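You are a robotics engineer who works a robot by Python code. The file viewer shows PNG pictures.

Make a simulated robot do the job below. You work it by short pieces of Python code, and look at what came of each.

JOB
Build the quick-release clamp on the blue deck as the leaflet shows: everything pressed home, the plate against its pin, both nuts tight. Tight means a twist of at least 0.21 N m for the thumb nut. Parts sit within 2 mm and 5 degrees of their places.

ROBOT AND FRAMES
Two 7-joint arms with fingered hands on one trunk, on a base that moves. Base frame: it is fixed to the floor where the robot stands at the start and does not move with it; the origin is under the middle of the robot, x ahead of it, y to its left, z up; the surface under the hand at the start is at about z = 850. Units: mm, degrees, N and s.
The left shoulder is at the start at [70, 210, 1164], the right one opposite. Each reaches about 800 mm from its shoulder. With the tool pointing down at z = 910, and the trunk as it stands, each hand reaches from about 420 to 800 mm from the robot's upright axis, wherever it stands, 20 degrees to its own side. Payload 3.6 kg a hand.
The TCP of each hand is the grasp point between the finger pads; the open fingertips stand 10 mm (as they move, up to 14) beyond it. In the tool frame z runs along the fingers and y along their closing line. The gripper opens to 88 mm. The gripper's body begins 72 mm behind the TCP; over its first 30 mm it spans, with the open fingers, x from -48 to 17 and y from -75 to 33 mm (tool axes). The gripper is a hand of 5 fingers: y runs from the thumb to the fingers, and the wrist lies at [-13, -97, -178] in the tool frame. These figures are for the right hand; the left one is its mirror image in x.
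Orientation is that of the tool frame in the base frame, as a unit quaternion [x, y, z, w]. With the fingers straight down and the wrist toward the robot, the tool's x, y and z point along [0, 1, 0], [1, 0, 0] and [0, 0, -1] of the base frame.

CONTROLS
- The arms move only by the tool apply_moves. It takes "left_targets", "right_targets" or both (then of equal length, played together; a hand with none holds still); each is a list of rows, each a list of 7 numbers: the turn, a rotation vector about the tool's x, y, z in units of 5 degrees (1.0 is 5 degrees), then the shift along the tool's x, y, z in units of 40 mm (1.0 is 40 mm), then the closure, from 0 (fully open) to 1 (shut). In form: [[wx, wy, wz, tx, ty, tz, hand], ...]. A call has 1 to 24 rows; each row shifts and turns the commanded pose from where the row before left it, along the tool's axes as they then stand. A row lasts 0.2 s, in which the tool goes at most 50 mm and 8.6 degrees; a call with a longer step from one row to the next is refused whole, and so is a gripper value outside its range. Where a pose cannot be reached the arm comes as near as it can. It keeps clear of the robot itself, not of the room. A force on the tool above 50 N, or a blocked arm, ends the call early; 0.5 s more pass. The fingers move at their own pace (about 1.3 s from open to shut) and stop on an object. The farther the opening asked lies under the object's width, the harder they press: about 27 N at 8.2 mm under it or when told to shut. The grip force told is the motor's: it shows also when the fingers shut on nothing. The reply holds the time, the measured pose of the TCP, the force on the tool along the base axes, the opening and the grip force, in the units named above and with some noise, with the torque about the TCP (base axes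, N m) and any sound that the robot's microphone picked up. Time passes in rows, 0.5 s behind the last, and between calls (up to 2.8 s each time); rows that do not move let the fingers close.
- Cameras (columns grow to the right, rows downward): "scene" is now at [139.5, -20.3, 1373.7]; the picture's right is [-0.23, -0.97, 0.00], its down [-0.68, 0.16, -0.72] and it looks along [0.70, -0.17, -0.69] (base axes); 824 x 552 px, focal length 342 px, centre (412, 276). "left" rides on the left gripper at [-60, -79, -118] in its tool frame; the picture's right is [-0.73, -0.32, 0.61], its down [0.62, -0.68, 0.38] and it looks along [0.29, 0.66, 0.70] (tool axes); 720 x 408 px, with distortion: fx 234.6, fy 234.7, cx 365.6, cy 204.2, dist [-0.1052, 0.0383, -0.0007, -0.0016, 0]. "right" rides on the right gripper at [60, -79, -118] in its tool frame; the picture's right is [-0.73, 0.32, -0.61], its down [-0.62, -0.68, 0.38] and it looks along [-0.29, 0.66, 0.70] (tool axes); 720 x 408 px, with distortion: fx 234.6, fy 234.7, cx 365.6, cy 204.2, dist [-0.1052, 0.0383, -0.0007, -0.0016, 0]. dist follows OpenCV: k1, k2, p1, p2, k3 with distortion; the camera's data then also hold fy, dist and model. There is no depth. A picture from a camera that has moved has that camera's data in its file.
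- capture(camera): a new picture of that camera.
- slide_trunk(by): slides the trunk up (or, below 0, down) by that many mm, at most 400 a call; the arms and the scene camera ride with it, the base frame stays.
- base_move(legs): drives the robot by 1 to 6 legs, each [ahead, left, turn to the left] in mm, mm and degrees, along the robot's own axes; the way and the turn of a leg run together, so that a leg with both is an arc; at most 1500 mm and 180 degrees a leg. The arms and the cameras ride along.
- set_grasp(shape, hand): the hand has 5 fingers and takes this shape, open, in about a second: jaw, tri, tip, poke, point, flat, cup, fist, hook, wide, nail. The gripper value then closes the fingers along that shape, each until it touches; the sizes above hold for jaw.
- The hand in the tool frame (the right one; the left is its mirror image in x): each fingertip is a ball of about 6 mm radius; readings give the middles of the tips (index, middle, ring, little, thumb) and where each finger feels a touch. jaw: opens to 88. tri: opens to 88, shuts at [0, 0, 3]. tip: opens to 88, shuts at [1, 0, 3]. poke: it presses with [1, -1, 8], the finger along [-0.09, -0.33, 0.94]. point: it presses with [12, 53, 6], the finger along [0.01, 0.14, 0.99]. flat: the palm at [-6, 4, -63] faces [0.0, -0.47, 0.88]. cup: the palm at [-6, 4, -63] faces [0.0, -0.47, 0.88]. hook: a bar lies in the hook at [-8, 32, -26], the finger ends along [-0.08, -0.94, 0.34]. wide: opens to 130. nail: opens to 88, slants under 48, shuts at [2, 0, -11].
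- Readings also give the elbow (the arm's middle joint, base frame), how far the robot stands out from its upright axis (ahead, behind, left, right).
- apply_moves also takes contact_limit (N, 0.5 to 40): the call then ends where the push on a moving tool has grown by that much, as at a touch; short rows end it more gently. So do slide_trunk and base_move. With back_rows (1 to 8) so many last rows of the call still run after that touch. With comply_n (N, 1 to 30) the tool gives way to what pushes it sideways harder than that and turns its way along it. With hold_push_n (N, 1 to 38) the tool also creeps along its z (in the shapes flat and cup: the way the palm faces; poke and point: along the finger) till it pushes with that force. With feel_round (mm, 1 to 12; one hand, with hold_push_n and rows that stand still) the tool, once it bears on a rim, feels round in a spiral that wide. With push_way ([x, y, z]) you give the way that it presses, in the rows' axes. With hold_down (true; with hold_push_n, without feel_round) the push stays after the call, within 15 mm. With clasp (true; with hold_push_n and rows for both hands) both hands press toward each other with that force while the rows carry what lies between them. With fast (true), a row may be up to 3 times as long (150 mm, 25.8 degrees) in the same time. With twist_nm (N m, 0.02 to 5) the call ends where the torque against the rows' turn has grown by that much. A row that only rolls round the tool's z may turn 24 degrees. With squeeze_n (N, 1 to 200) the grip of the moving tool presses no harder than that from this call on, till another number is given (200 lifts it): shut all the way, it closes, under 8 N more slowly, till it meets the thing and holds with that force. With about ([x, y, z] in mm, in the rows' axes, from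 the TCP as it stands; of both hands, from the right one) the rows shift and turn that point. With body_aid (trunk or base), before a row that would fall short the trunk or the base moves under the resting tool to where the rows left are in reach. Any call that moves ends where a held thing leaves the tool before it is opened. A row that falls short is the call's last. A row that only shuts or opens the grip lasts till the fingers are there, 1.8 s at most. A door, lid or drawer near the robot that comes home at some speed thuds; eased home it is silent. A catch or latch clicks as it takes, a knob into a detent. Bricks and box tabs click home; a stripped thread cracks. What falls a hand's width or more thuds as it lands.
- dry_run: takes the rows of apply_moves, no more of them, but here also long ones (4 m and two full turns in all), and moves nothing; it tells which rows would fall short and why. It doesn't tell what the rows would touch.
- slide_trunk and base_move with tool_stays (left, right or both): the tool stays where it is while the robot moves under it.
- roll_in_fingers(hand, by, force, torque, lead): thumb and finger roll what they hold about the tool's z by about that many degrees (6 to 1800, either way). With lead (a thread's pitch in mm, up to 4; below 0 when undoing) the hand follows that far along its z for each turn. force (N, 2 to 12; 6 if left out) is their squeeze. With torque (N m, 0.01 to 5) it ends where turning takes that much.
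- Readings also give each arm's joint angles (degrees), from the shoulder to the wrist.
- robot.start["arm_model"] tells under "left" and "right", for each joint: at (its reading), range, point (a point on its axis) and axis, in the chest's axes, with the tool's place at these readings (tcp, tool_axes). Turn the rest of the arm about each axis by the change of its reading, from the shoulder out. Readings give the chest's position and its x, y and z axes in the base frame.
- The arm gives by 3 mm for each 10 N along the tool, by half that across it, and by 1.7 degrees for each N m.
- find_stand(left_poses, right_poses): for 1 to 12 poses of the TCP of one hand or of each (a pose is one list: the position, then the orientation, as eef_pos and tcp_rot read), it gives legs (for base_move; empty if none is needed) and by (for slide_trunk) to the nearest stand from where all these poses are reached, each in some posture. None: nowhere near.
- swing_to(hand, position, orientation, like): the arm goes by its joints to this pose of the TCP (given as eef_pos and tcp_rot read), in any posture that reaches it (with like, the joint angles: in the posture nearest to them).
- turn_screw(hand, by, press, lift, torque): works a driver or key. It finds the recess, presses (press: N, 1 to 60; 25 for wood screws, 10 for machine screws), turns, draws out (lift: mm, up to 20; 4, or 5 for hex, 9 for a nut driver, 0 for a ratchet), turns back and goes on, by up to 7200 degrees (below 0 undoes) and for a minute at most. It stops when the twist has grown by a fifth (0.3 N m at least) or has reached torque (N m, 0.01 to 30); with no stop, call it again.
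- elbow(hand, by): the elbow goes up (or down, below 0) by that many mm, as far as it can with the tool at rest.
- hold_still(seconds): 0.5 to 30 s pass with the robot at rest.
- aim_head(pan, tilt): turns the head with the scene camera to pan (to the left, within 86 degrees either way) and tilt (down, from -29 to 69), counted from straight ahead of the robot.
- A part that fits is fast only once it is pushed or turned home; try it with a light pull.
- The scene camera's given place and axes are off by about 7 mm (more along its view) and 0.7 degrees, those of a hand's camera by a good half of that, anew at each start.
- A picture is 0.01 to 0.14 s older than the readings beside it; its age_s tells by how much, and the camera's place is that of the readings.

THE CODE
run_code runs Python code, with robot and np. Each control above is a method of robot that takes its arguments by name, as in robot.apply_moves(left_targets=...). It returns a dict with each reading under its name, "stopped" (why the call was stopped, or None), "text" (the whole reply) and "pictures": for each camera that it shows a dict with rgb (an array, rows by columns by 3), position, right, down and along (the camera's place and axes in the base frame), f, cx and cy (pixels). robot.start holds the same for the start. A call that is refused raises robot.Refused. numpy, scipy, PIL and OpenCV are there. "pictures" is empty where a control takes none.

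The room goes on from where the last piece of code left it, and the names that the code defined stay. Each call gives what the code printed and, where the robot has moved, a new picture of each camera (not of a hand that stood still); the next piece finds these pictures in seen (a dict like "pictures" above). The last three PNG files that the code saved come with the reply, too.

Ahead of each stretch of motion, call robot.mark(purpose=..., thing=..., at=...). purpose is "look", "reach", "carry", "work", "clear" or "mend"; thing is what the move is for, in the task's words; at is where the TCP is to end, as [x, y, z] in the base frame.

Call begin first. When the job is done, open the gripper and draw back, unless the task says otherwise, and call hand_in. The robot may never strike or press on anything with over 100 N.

Request:
begin()

```text
The code runs in /workdir/runs/start0.
time_s: 0.0
left_eef_pos: [528.9, 206.7, 1155.6]
left_tcp_rot: [0.706, 0.708, -0.001, 0.0]
left_force: [0.5, 0.2, -0.4]
left_torque: [-0.02, 0.01, 0.0]
left_finger_gap: 87.6
left_grasp_force: 0.0
left_shape: jaw
left_fingertips: [[-3.9, 49.0, 1.5], [9.0, 50.4, 2.4], [22.8, 49.9, 0.0], [36.0, 48.6, -15.9], [-0.1, -50.7, 0.0]]
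left_joint angles: [119.1, 53.5, -94.8, 108.3, 81.9, -81.0, 55.6]
left_elbow: [250.7, 440.8, 1260.1]
right_eef_pos: [527.4, -214.3, 1166.8]
right_tcp_rot: [0.707, 0.708, 0.0, -0.001]
right_force: [0.0, 0.6, 0.4]
right_torque: [0.02, 0.01, 0.01]
right_finger_gap: 87.7
right_grasp_force: 0.1
right_shape: jaw
right_fingertips: [[5.0, 48.7, 1.7], [-8.7, 50.3, 3.0], [-23.4, 50.2, 0.0], [-35.5, 48.2, -15.6], [0.1, -49.8, 1.6]]
right_joint angles: [122.0, 53.9, -96.3, 107.2, 84.0, -80.9, 54.0]
right_elbow: [243.5, -441.0, 1267.9]
trunk travel left (down, up): [-700.0, 240.0]
robot x, y, heading: [-0.8, -1.1, -0.2]
stands out: [594.0, 267.0, 507.0, 509.0]
chest position: [3.3, -1.4, 1163.7]
chest axes: [[1.0, 0.0, -0.0027], [0.0, 1.0, 0.0], [0.0027, 0.0, 1.0]]
head pan, tilt: [-13.3, 43.8]
at 0 s; pictures: scene, right, left
```

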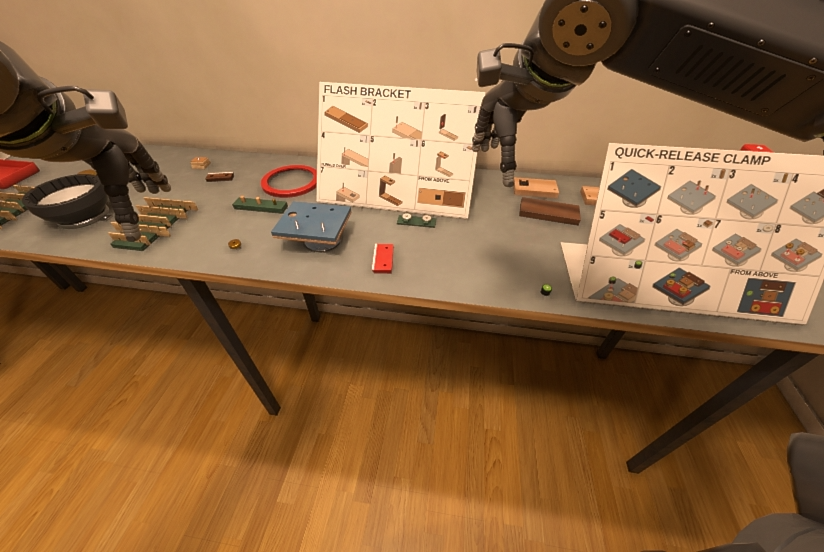

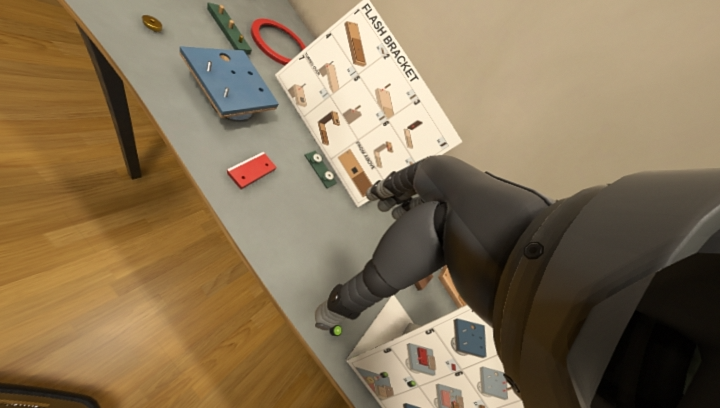

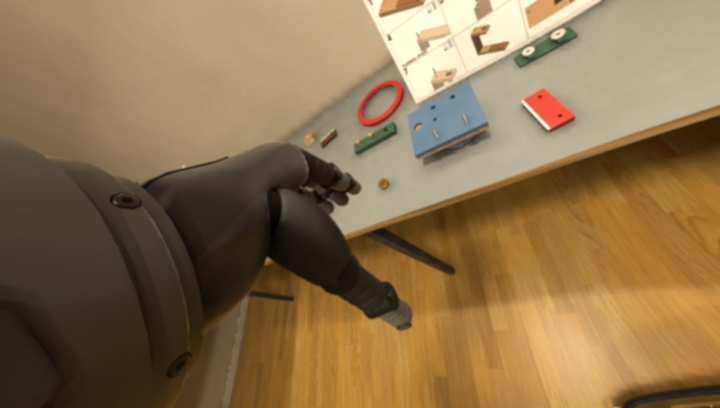

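```python
from PIL import Image
import cv2, json
S=robot.start
print(S.keys())
print(S['arm_model'])
for k,v in S['pictures'].items():
    print(k,{a:(b if a!='rgb' else b.shape) for a,b in v.items()})
def crop(pic,box,s,name):
    rgb=pic['rgb'] if isinstance(pic,dict) else pic
    im=Image.fromarray(rgb).crop(box)
    im=im.resize((int(im.width*s),int(im.height*s)),Image.LANCZOS)
    im.save(name)
    return im
crop(S['pictures']['scene'],(570,130,824,330),5,'a.png')
crop(S['pictures']['scene'],(170,140,450,290),5,'b.png')
crop(S['pictures']['scene'],(0,130,240,270),5,'c.png')
```

```text
dict_keys(['stopped', 'text', 'time_s', 'left_eef_pos', 'left_tcp_rot', 'left_force', 'left_torque', 'left_finger_gap', 'left_grasp_force', 'left_shape', 'left_fingertips', 'left_joint angles', 'left_elbow', 'right_eef_pos', 'right_tcp_rot', 'right_force', 'right_torque', 'right_finger_gap', 'right_grasp_force', 'right_shape', 'right_fingertips', 'right_joint angles', 'right_elbow', 'trunk travel left (down, up)', 'robot x, y, heading', 'stands out', 'chest position', 'chest axes', 'head pan, tilt', 'pictures', 'arm_model'])
{'left': {'at': [119.12, 53.53, -94.77, 108.26, 81.91, -80.95, 55.62], 'range': [[-66.0, 170.0], [-23.0, 147.0], [-147.0, 147.0], [2.0, 144.0], [-164.0, 164.0], [-81.0, 81.0], [-172.0, 172.0]], 'point': [[66.8, 142.4, 0.3], [66.8, 210.3, 0.3], [114.5, 284.3, 27.1], [247.4, 439.8, 98.8], [318.8, 380.7, 129.5], [425.7, 219.4, 171.5], [459.0, 219.4, 127.8]], 'axis': [[0.0, -1.0, 0.0], [-0.489, 0.0, 0.8723], [-0.5185, -0.8042, -0.2907], [0.429, 0.0494, -0.9019], [-0.54, 0.8145, -0.2122], [-0.6566, -0.5654, -0.4993], [-0.605, -0.0005, 0.7962]], 'slides': [False, False, False, False, False, False, False], 'tcp': [523.3, 206.9, -5.9], 'tool_axes': [[-0.001, 1.0, -0.0001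], [1.0, 0.001, 0.004], [0.004, -0.0001, -1.0]]}, 'right': {'at': [122.03, 53.86, -96.35, 107.15, 84.01, -80.95, 53.96], 'range': [[-66.0, 170.0], [-23.0, 147.0], [-147.0, 147.0], [2.0, 144.0], [-164.0, 164.0], [-81.0, 81.0], [-172.0, 172.0]], 'point': [[66.8, -142.3, 0.3], [66.8, -210.3, 0.3], [112.8, -284.6, 29.3], [241.4, -440.9, 106.4], [313.7, -384.0, 139.1], [424.2, -225.9, 184.0], [457.5, -225.9, 140.2]], 'axis': [[0.0, -1.0, 0.0], [0.5326, 0.0, -0.8463], [0.4992, -0.8075, 0.3142], [-0.4538, 0.0652, 0.8887], [0.5581, 0.7983, 0.2264], [0.6435, -0.5887, 0.4893], [0.6052, -0.0002, -0.7961]], 'slides': [False, False, False, False, False, False, False], 'tcp': [521.8, -213.3, 6.6], 'tool_axes': [[0.0004, 1.0, 0.0001], [1.0, -0.0004, 0.0042], [0.0042, 0.0001, -1.0]]}}
scene {'position': array([ 139.5,  -20.3, 1373.7]), 'right': array([-2.295e-01, -9.733e-01,  6.000e-04]), 'down': array([-0.6752,  0.1588, -0.7203]), 'along': array([ 0.701 , -0.1658, -0.6936]), 'f': 342.3, 'cx': 412.0, 'cy': 276.0, 'age_s': 0.017, 'rgb': (552, 824, 3)}
right {'position': array([ 449.5, -152. , 1286. ]), 'right': array([ 0.3239, -0.7261,  0.6065]), 'down': array([-0.6812, -0.6239, -0.3832]), 'along': array([ 0.6566, -0.2891, -0.6967]), 'f': 234.6, 'cx': 365.6, 'cy': 204.2, 'fy': 234.7, 'dist': array([-0.1052,  0.0383, -0.0007, -0.0016,  0.    ]), 'model': 'radial', 'age_s': 0.028, 'rgb': (408, 720, 3)}
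left {'position': array([ 450.9,  147.9, 1272.6]), 'right': array([-0.3233, -0.7257, -0.6073]), 'down': array([-0.6812,  0.6239, -0.3829]), 'along': array([ 0.6568,  0.2899, -0.6961]), 'f': 234.6, 'cx': 365.6, 'cy': 204.2, 'fy': 234.7, 'dist': array([-0.1052,  0.0383, -0.0007, -0.0016,  0.    ]), 'model': 'radial', 'age_s': 0.035, 'rgb': (408, 720, 3)}
at 0 s; pictures: a.png, b.png, c.png
```

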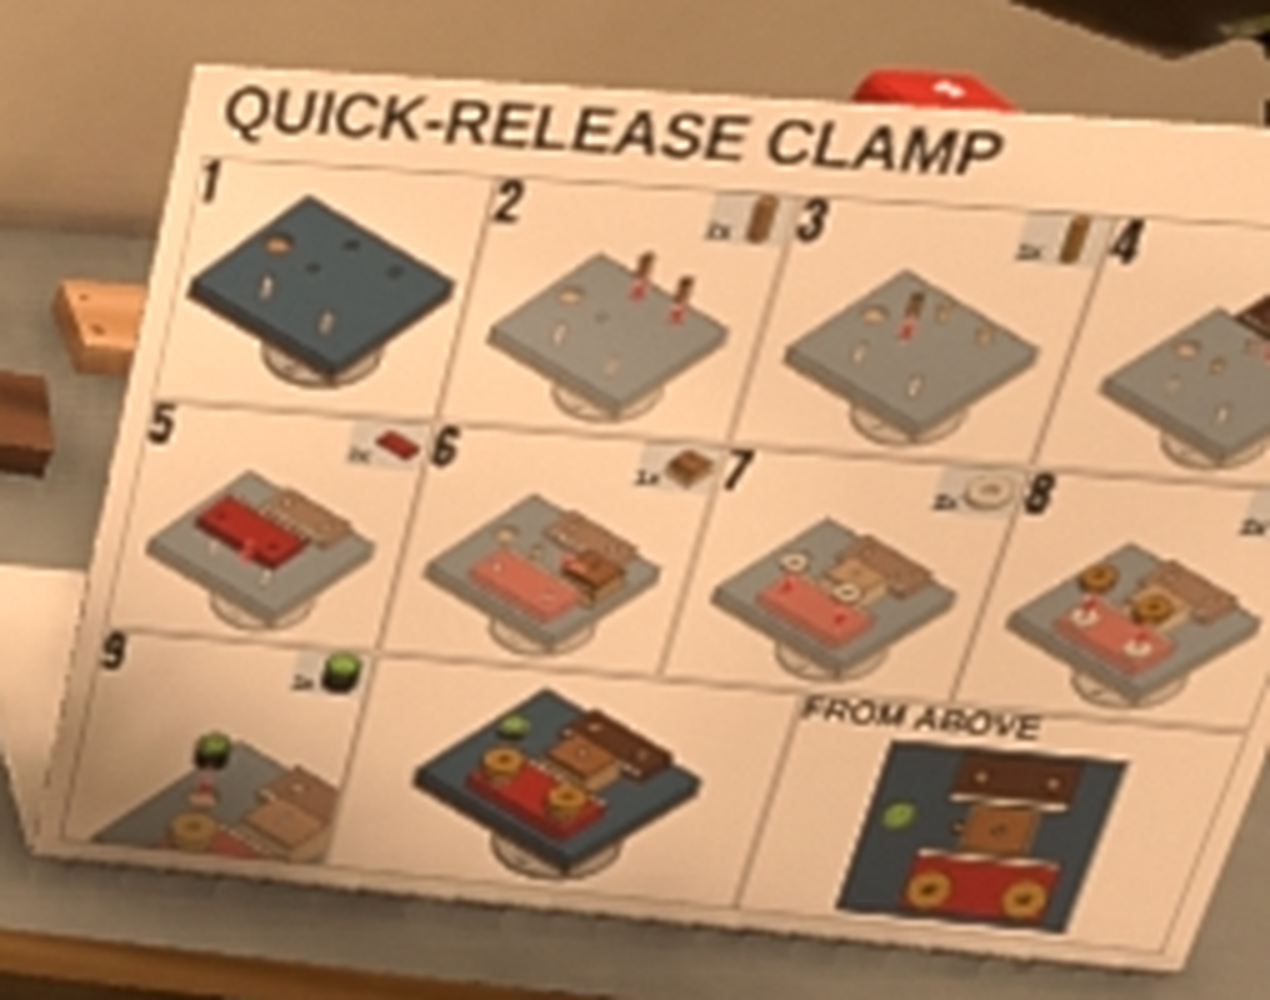

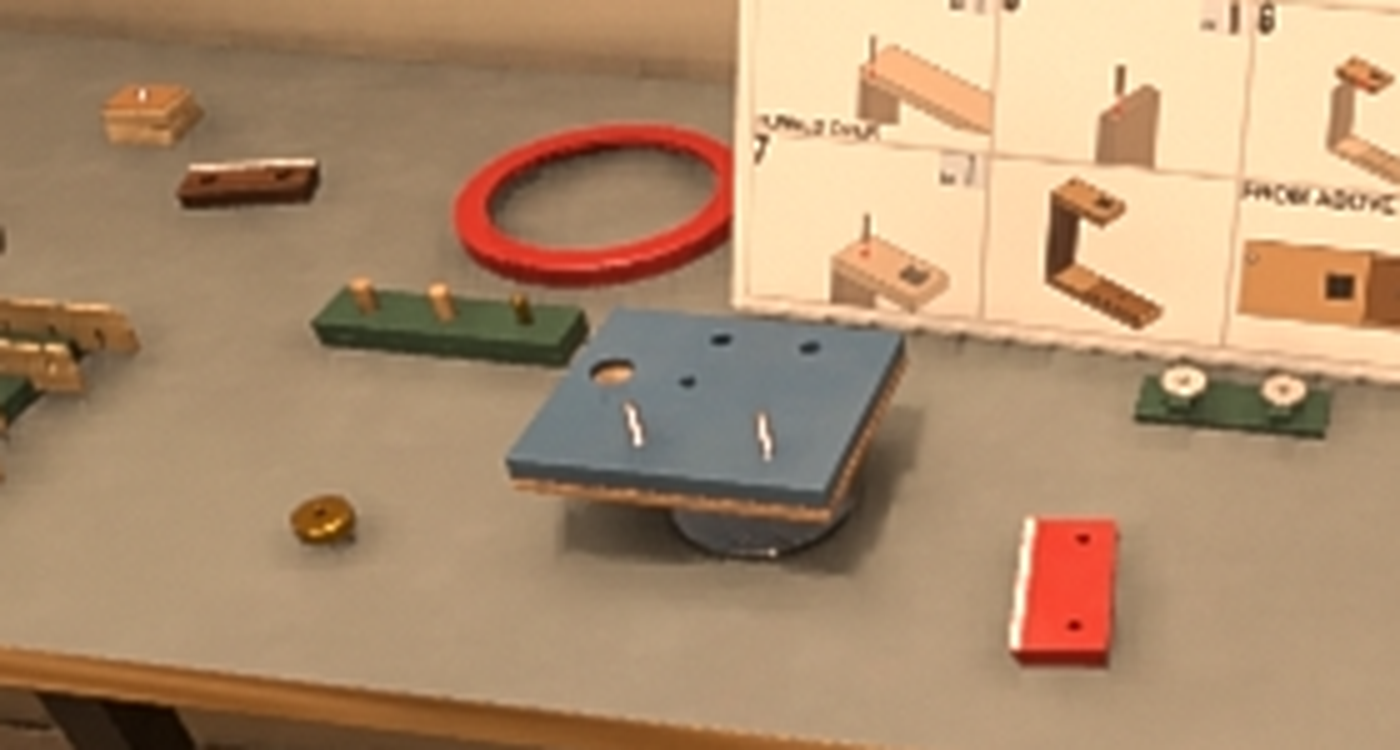

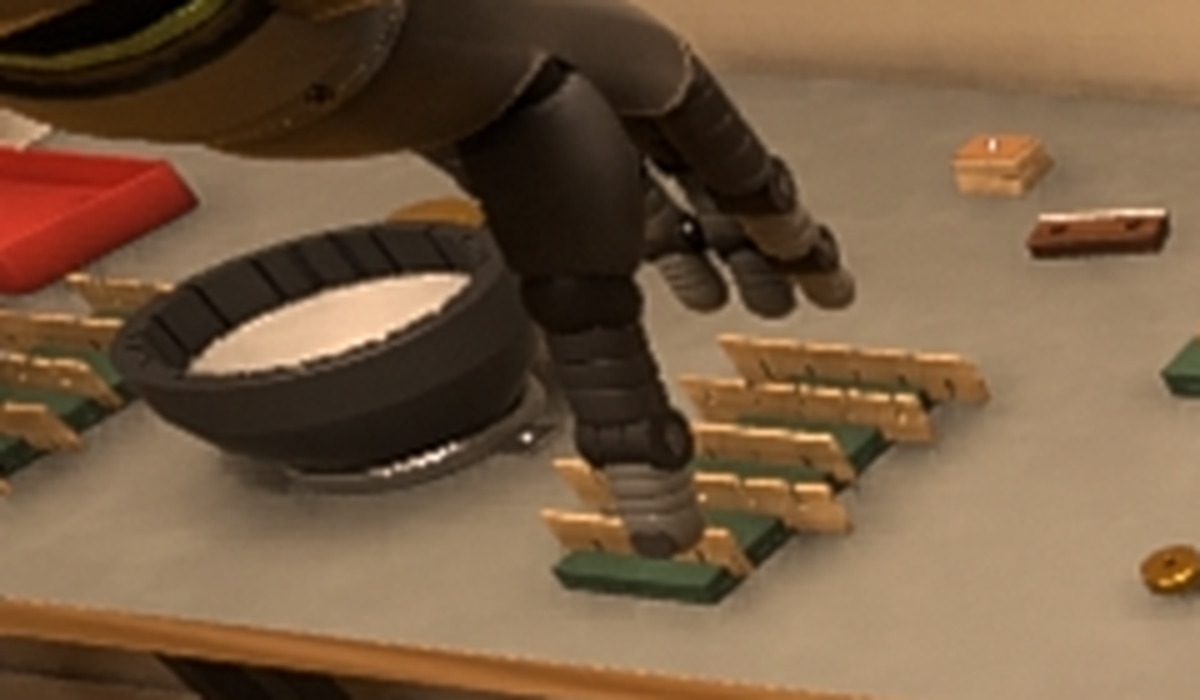

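```python
from scipy.spatial.transform import Rotation as Rot
np.set_printoptions(precision=2,suppress=True,linewidth=150)
def camR(p):
    R=np.array([p['right'],p['down'],p['along']],float)
    u,_,vt=np.linalg.svd(R); return u@vt
def camK(p):
    return np.array([[p['f'],0,p['cx']],[0,p.get('fy',p['f']),p['cy']],[0,0,1.]])
def ray(p,uv):
    if 'dist' in p:
        xy=cv2.undistortPointsIter(np.array([[uv]],float),camK(p),np.array(p['dist'],float),None,None,(cv2.TERM_CRITERIA_COUNT|cv2.TERM_CRITERIA_EPS,100,1e-9))[0,0]
    else:
        xy=[(uv[0]-p['cx'])/p['f'],(uv[1]-p['cy'])/p['f']]
    d=camR(p).T@np.array([xy[0],xy[1],1.]); return d/np.linalg.norm(d)
def onz(p,uv,z):
    d=ray(p,uv); o=np.array(p['position'],float); return o+d*(z-o[2])/d[2]
def proj(p,X):
    X=np.atleast_2d(np.array(X,float)); c=(X-np.array(p['position']))@camR(p).T
    x=c[:,0]/c[:,2]; y=c[:,1]/c[:,2]
    if 'dist' in p:
        k1,k2,p1,p2,k3=p['dist']; r2=x*x+y*y; k=1+k1*r2+k2*r2*r2+k3*r2**3
        x,y=x*k+2*p1*x*y+p2*(r2+2*x*x), y*k+p1*(r2+2*y*y)+2*p2*x*y
    return np.stack([p['f']*x+p['cx'],p.get('fy',p['f'])*y+p['cy']],1)
def tri(obs):
    A=np.zeros((3,3));b=np.zeros(3)
    for p,uv in obs:
        d=ray(p,uv);M=np.eye(3)-np.outer(d,d);A+=M;b+=M@np.array(p['position'])
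    X=np.linalg.solve(A,b)
    return X,[ (proj(p,X)[0]-np.array(uv)).round(1) for p,uv in obs]
P0=S['pictures']
sc=P0['scene']
for n,uv in dict(nut=(235,245),red=(383,258),level=(546,291),rack=(259,206),wash=(417,220),fixed=(220,177),plate=(200,163),leafL=(577,301),leafR=(806,324),edge1=(200,276),edge2=(700,334),wall=(250,150)).items():
    print(n,onz(sc,uv,850))
print(tri([(sc,(235,244)),(P0['left'],(384,184)),(P0['right'],(152,22))]))
print(tri([(sc,(546,289)),(P0['right'],(337,330))]))
print(tri([(sc,(292,214)),(P0['left'],(418,127)),(P0['right'],(225,57))]))
robot.mark(purpose="look",thing="leaflet")
r=robot.aim_head(pan=-28,tilt=35)
print(r['text'])
```

```text
nut [873.23 248.87 850.  ]
red [743.18 -93.49 850.  ]
level [ 559.61 -410.26  850.  ]
rack [1041.74  206.59  850.  ]
wash [ 874.53 -207.63  850.  ]
fixed [1244.88  340.15  850.  ]
plate [1363.28  421.22  850.  ]
leafL [ 519.35 -457.92  850.  ]
leafR [ 365.17 -853.94  850.  ]
edge1 [775.76 309.49 850.  ]
edge2 [ 392.28 -635.61  850.  ]
wall [1431.99  268.47  850.  ]
(array([833.74, 241.08, 878.68]), [array([-3.2,  1.3]), array([ 1.9, -1.8]), array([ 1.3, -0.2])])
(array([ 549.41, -390.29,  868.87]), [array([-3.9,  0.8]), array([3. , 2.8])])
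(array([845.25, 101.66, 929.31]), [array([-2.9,  2.1]), array([ 2. , -1.9]), array([ 2. , -0.9])])
time_s: 1.2
left_eef_pos: [529.2, 206.9, 1155.9]
left_tcp_rot: [0.706, 0.708, -0.001, 0.0]
left_force: [0.5, 0.7, 0.4]
left_torque: [0.01, 0.04, -0.03]
left_finger_gap: 87.6
left_grasp_force: 0.0
left_shape: jaw
left_fingertips: [[-3.9, 49.0, 1.5], [9.0, 50.4, 2.4], [22.8, 49.9, 0.0], [36.0, 48.6, -15.9], [-0.1, -50.7, 0.0]]
left_joint angles: [119.1, 53.5, -94.8, 108.1, 82.0, -81.0, 55.5]
left_elbow: [250.7, 440.8, 1260.1]
right_eef_pos: [527.7, -214.0, 1167.2]
right_tcp_rot: [0.707, 0.708, 0.0, -0.001]
right_force: [-1.5, 0.0, 0.3]
right_torque: [-0.01, 0.01, -0.02]
right_finger_gap: 87.7
right_grasp_force: 0.1
right_shape: jaw
right_fingertips: [[5.0, 48.7, 1.7], [-8.7, 50.3, 3.0], [-23.4, 50.2, 0.0], [-35.5, 48.2, -15.6], [0.1, -49.8, 1.6]]
right_joint angles: [122.0, 53.7, -96.3, 107.0, 84.1, -81.0, 53.9]
right_elbow: [243.5, -441.0, 1267.9]
trunk travel left (down, up): [-700.0, 240.0]
robot x, y, heading: [-0.8, -1.1, -0.2]
stands out: [594.0, 267.0, 507.0, 509.0]
chest position: [3.3, -1.4, 1163.7]
chest axes: [[1.0, 0.0, -0.0027], [0.0, 1.0, 0.0], [0.0027, 0.0, 1.0]]
head pan, tilt: [-27.9, 35.0]
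at 1 s; pictures: scene
```

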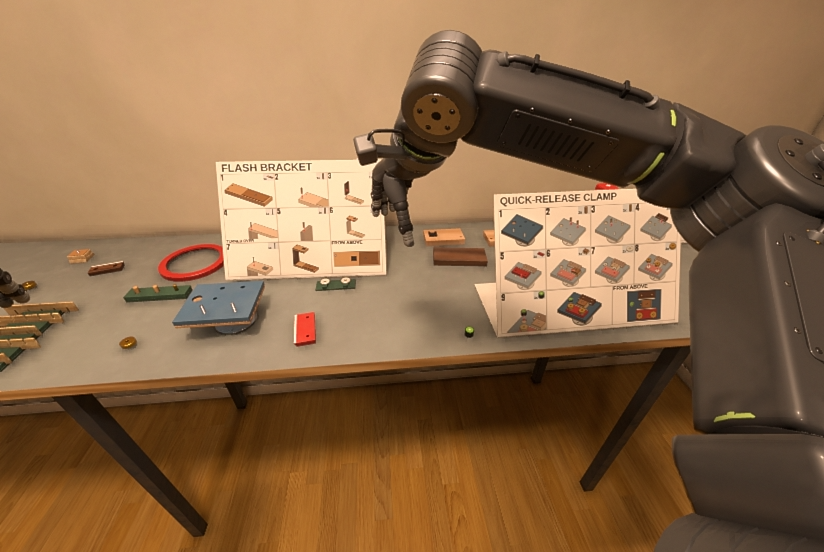

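```python
def cap(cam,n=1):
    ps=[robot.capture(camera=cam)['pictures'][cam] for i in range(n)]
    p=dict(ps[-1]); 
    p['rgbf']=np.mean([q['rgb'].astype(np.float32) for q in ps],0)
    p['rgb']=np.clip(p['rgbf']+.5,0,255).astype(np.uint8)
    for k in ['position','right','down','along']:
        p[k]=np.mean([q[k] for q in ps],0)
    return p
import time
t=time.time(); s1=cap('scene',6); print(time.time()-t)
print({k:v for k,v in s1.items() if 'rgb' not in k})
crop(s1,(485,180,695,345),7,'a.png')
crop(s1,(0,230,280,370),5,'b.png')
crop(P0['right'],(330,290,530,408),7,'c.png')
```

```text
3.4918618202209473
{'position': array([ 137.5,  -44.4, 1387.7]), 'right': array([-0.47, -0.88,  0.  ]), 'down': array([-0.51,  0.27, -0.82]), 'along': array([ 0.72, -0.38, -0.58]), 'f': 342.3, 'cx': 412.0, 'cy': 276.0, 'age_s': 0.02}
at 1 s; pictures: a.png, b.png, c.png
```

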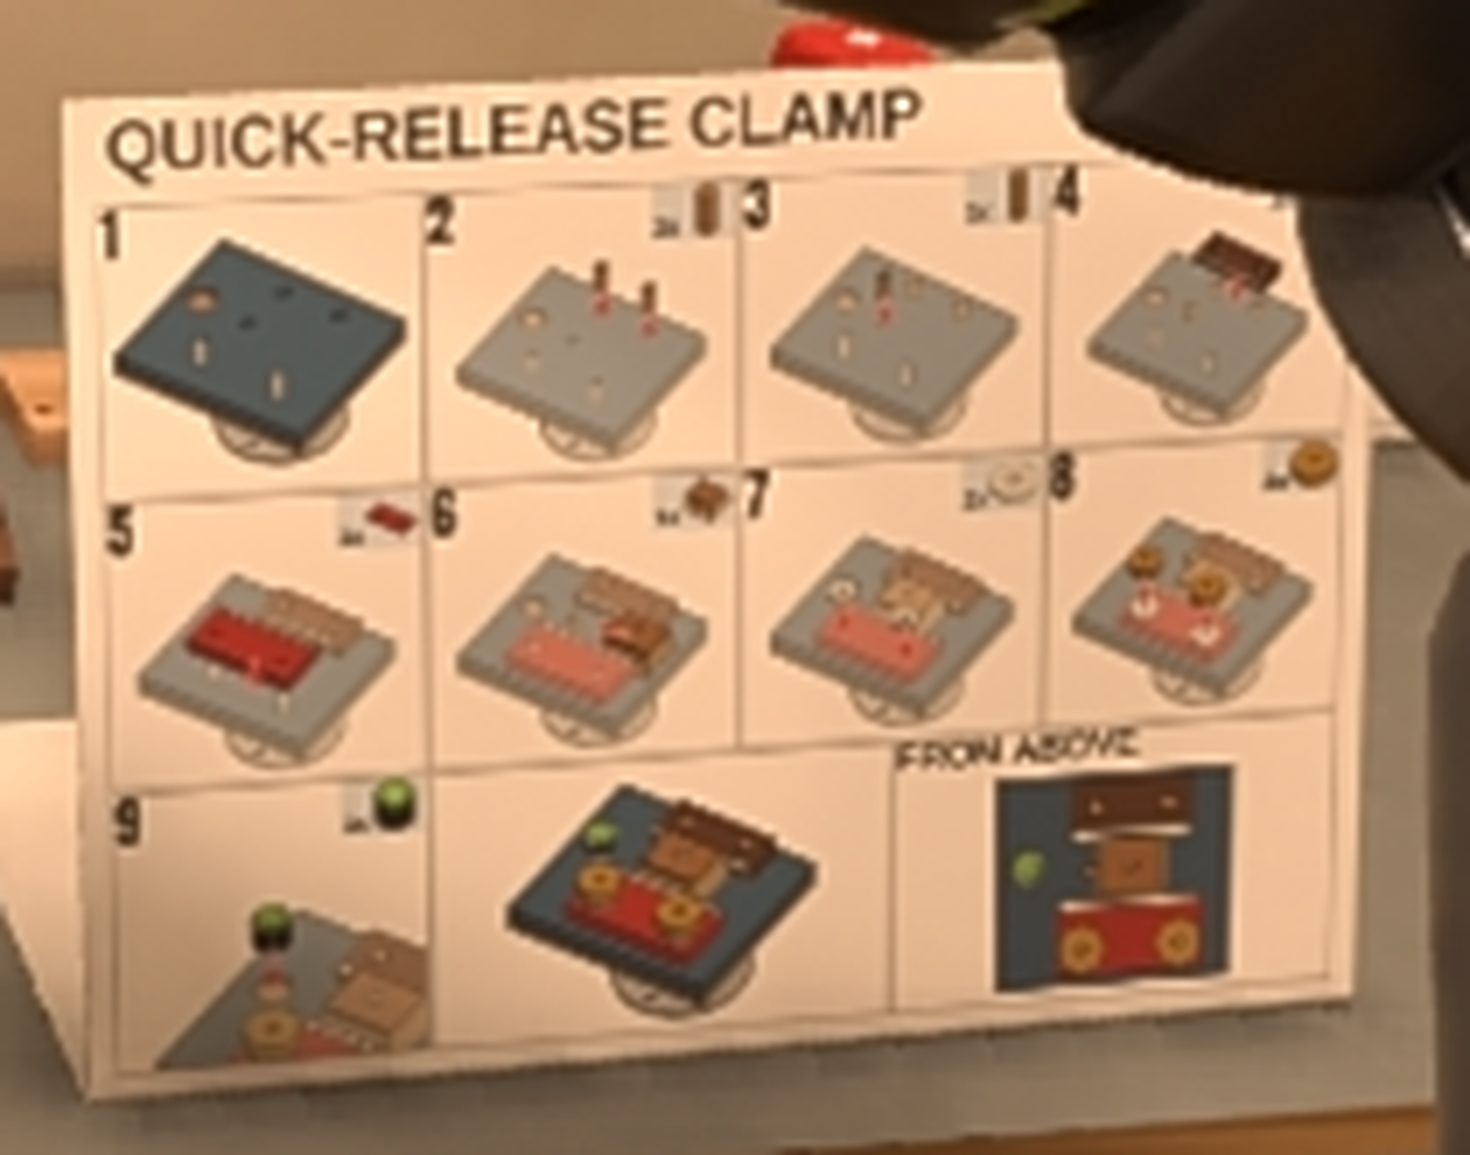

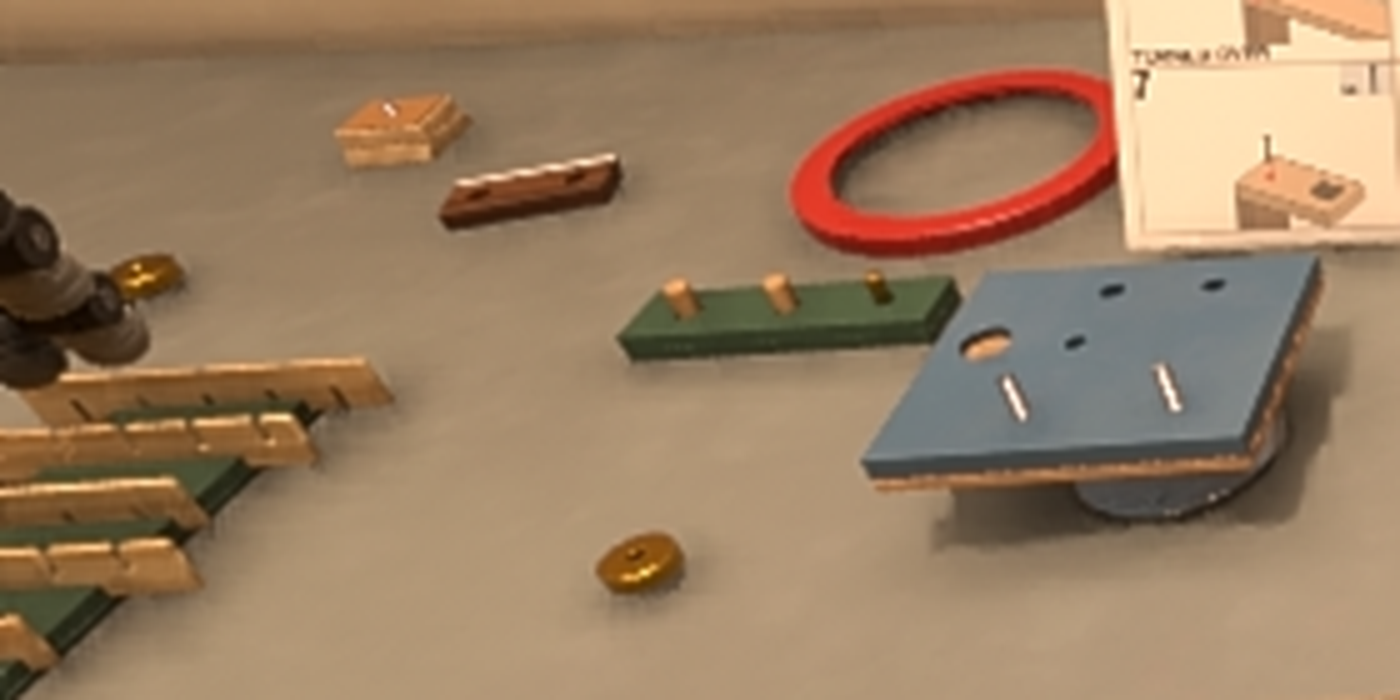

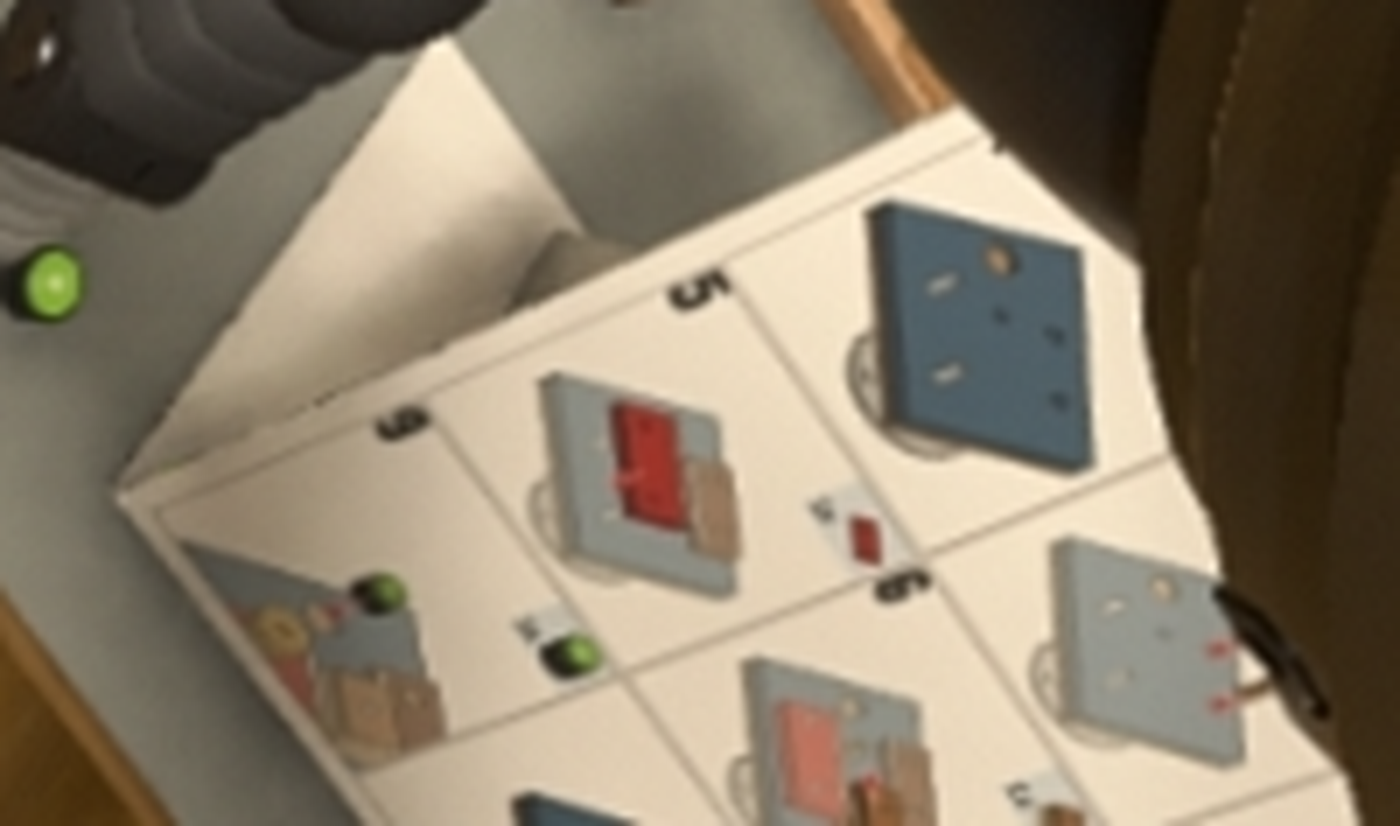

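```python
print('nut2',onz(s1,(29,285),865))
print('legs',onz(sc,(275,413),0),onz(sc,(634,470),0),onz(sc,(315,321),0),onz(sc,(602,357),0),onz(sc,(80,290),0),onz(sc,(62,292),0))
robot.mark(purpose="look",thing="table legs and floor")
r=robot.aim_head(pan=12,tilt=64)
s2=cap('scene',3)
print({k:v for k,v in s2.items() if 'rgb' not in k})
```

```text
nut2 [1214.35  490.6   865.  ]
legs [870.47 381.58   0.  ] [ 350.84 -902.04    0.  ] [1319.45  207.79    0.  ] [  797.64 -1083.38     0.  ] [1840.33 1469.31    0.  ] [1845.76 1558.97    0.  ]
{'position': array([ 117.9,   13.5, 1346.5]), 'right': array([ 0.21, -0.98, -0.  ]), 'down': array([-0.88, -0.18, -0.44]), 'along': array([ 0.43,  0.09, -0.9 ]), 'f': 342.3, 'cx': 412.0, 'cy': 276.0, 'age_s': 0.023}
at 3 s; pictures: scene
```

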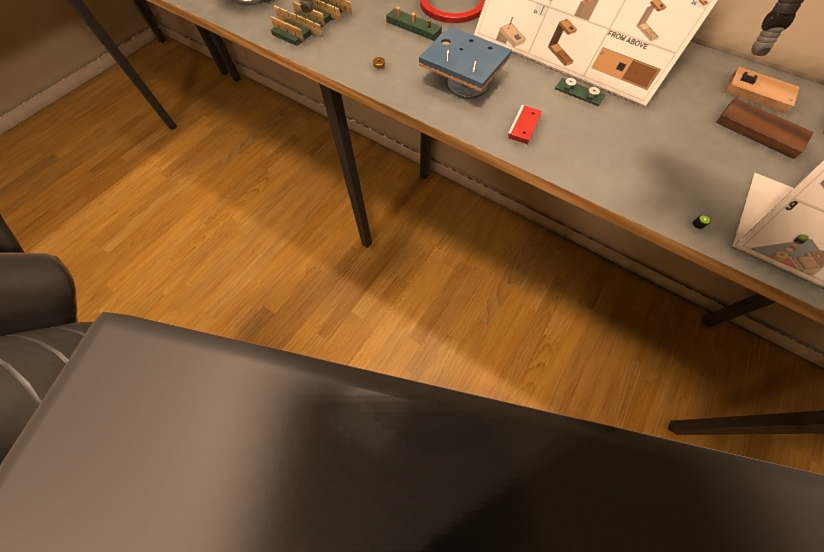

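```python
hl=cap('left',4); hr=cap('right',4)
crop(hl,(520,330,720,408),6,'a.png'); crop(hr,(0,330,200,408),6,'b.png')
for z in (100,200,300,400):
    print(z,[onz(hr,uv,z).round() for uv in [(0,385),(50,390),(97,403)]],[onz(hl,uv,z).round() for uv in [(622,405),(660,393),(719,387)]])
print('leg',onz(s2,(366,246),0),onz(s2,(675,428),0),onz(s2,(173,127),0))
```

```text
100 [array([230.,  62., 100.]), array([231., -23., 100.]), array([ 224., -136.,  100.])] [array([225., 158., 100.]), array([232.,  60., 100.]), array([230., -46., 100.])]
200 [array([248.,  44., 200.]), array([249., -34., 200.]), array([ 243., -137.,  200.])] [array([245., 157., 200.]), array([251.,  67., 200.]), array([249., -30., 200.])]
300 [array([267.,  26., 300.]), array([268., -45., 300.]), array([ 262., -138.,  300.])] [array([264., 156., 300.]), array([270.,  75., 300.]), array([268., -13., 300.])]
400 [array([285.,   8., 400.]), array([286., -56., 400.]), array([ 281., -140.,  400.])] [array([283., 155., 400.]), array([288.,  82., 400.]), array([287.,   4., 400.])]
leg [866.52 386.48   0.  ] [ 359.43 -901.39    0.  ] [1389.38 1639.03    0.  ]
at 3 s; pictures: a.png, b.png
```

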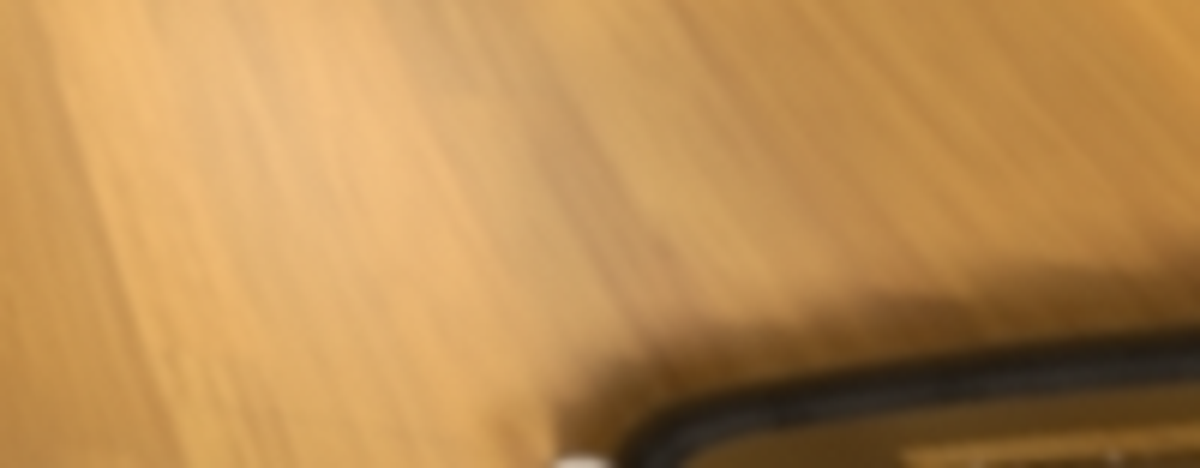

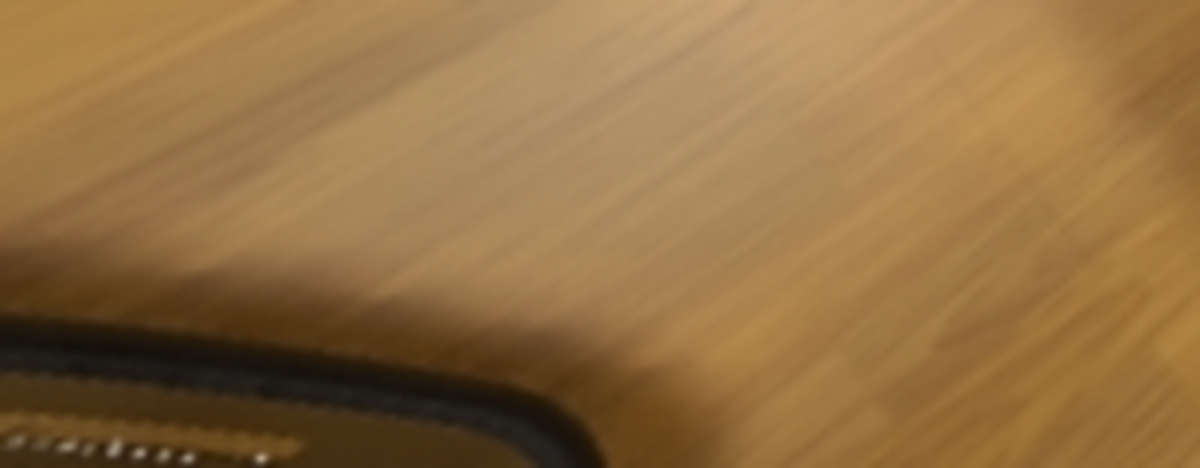

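```python
from PIL import ImageDraw
def zoom(pic,box,s,name,pts=None,grid=10,gamma=1.0,interp=Image.BICUBIC):
    rgb=pic['rgb'] if isinstance(pic,dict) else pic
    if gamma!=1: rgb=(255*(rgb/255.)**gamma).astype(np.uint8)
    box=[int(b) for b in box]
    im=Image.fromarray(rgb).crop(box); im=im.resize((im.width*s,im.height*s),interp)
    d=ImageDraw.Draw(im)
    if grid:
        for x in range((box[0]//grid+1)*grid,box[2],grid):
            X=(x-box[0]+.5)*s; d.line([(X,0),(X,8)],fill=(0,255,255)); d.text((X+2,8),str(x),fill=(0,255,255))
            for y in range((box[1]//grid+1)*grid,box[3],grid):
                Y=(y-box[1]+.5)*s; d.point([(X,Y),(X+1,Y),(X-1,Y),(X,Y+1),(X,Y-1)],fill=(0,255,255))
        for y in range((box[1]//grid+1)*grid,box[3],grid):
            Y=(y-box[1]+.5)*s; d.line([(0,Y),(8,Y)],fill=(0,255,255)); d.text((10,Y-5),str(y),fill=(0,255,255))
    if pts is not None:
        for q in pts:
            q=np.atleast_2d(q)
            xy=[((a-box[0]+.5)*s,(b-box[1]+.5)*s) for a,b in q]
            if len(xy)==1:
                X,Y=xy[0]; d.line([(X-5,Y),(X+5,Y)],fill=(255,0,255)); d.line([(X,Y-5),(X,Y+5)],fill=(255,0,255))
            else: d.line(xy,fill=(255,0,255))
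    im.save(name)
zoom(hl,(290,20,590,200),5,'a.png')
zoom(hr,(130,0,350,200),6,'b.png')
zoom(sc,(170,140,450,290),5,'c.png')
```

```text
at 3 s; pictures: a.png, b.png, c.png
```

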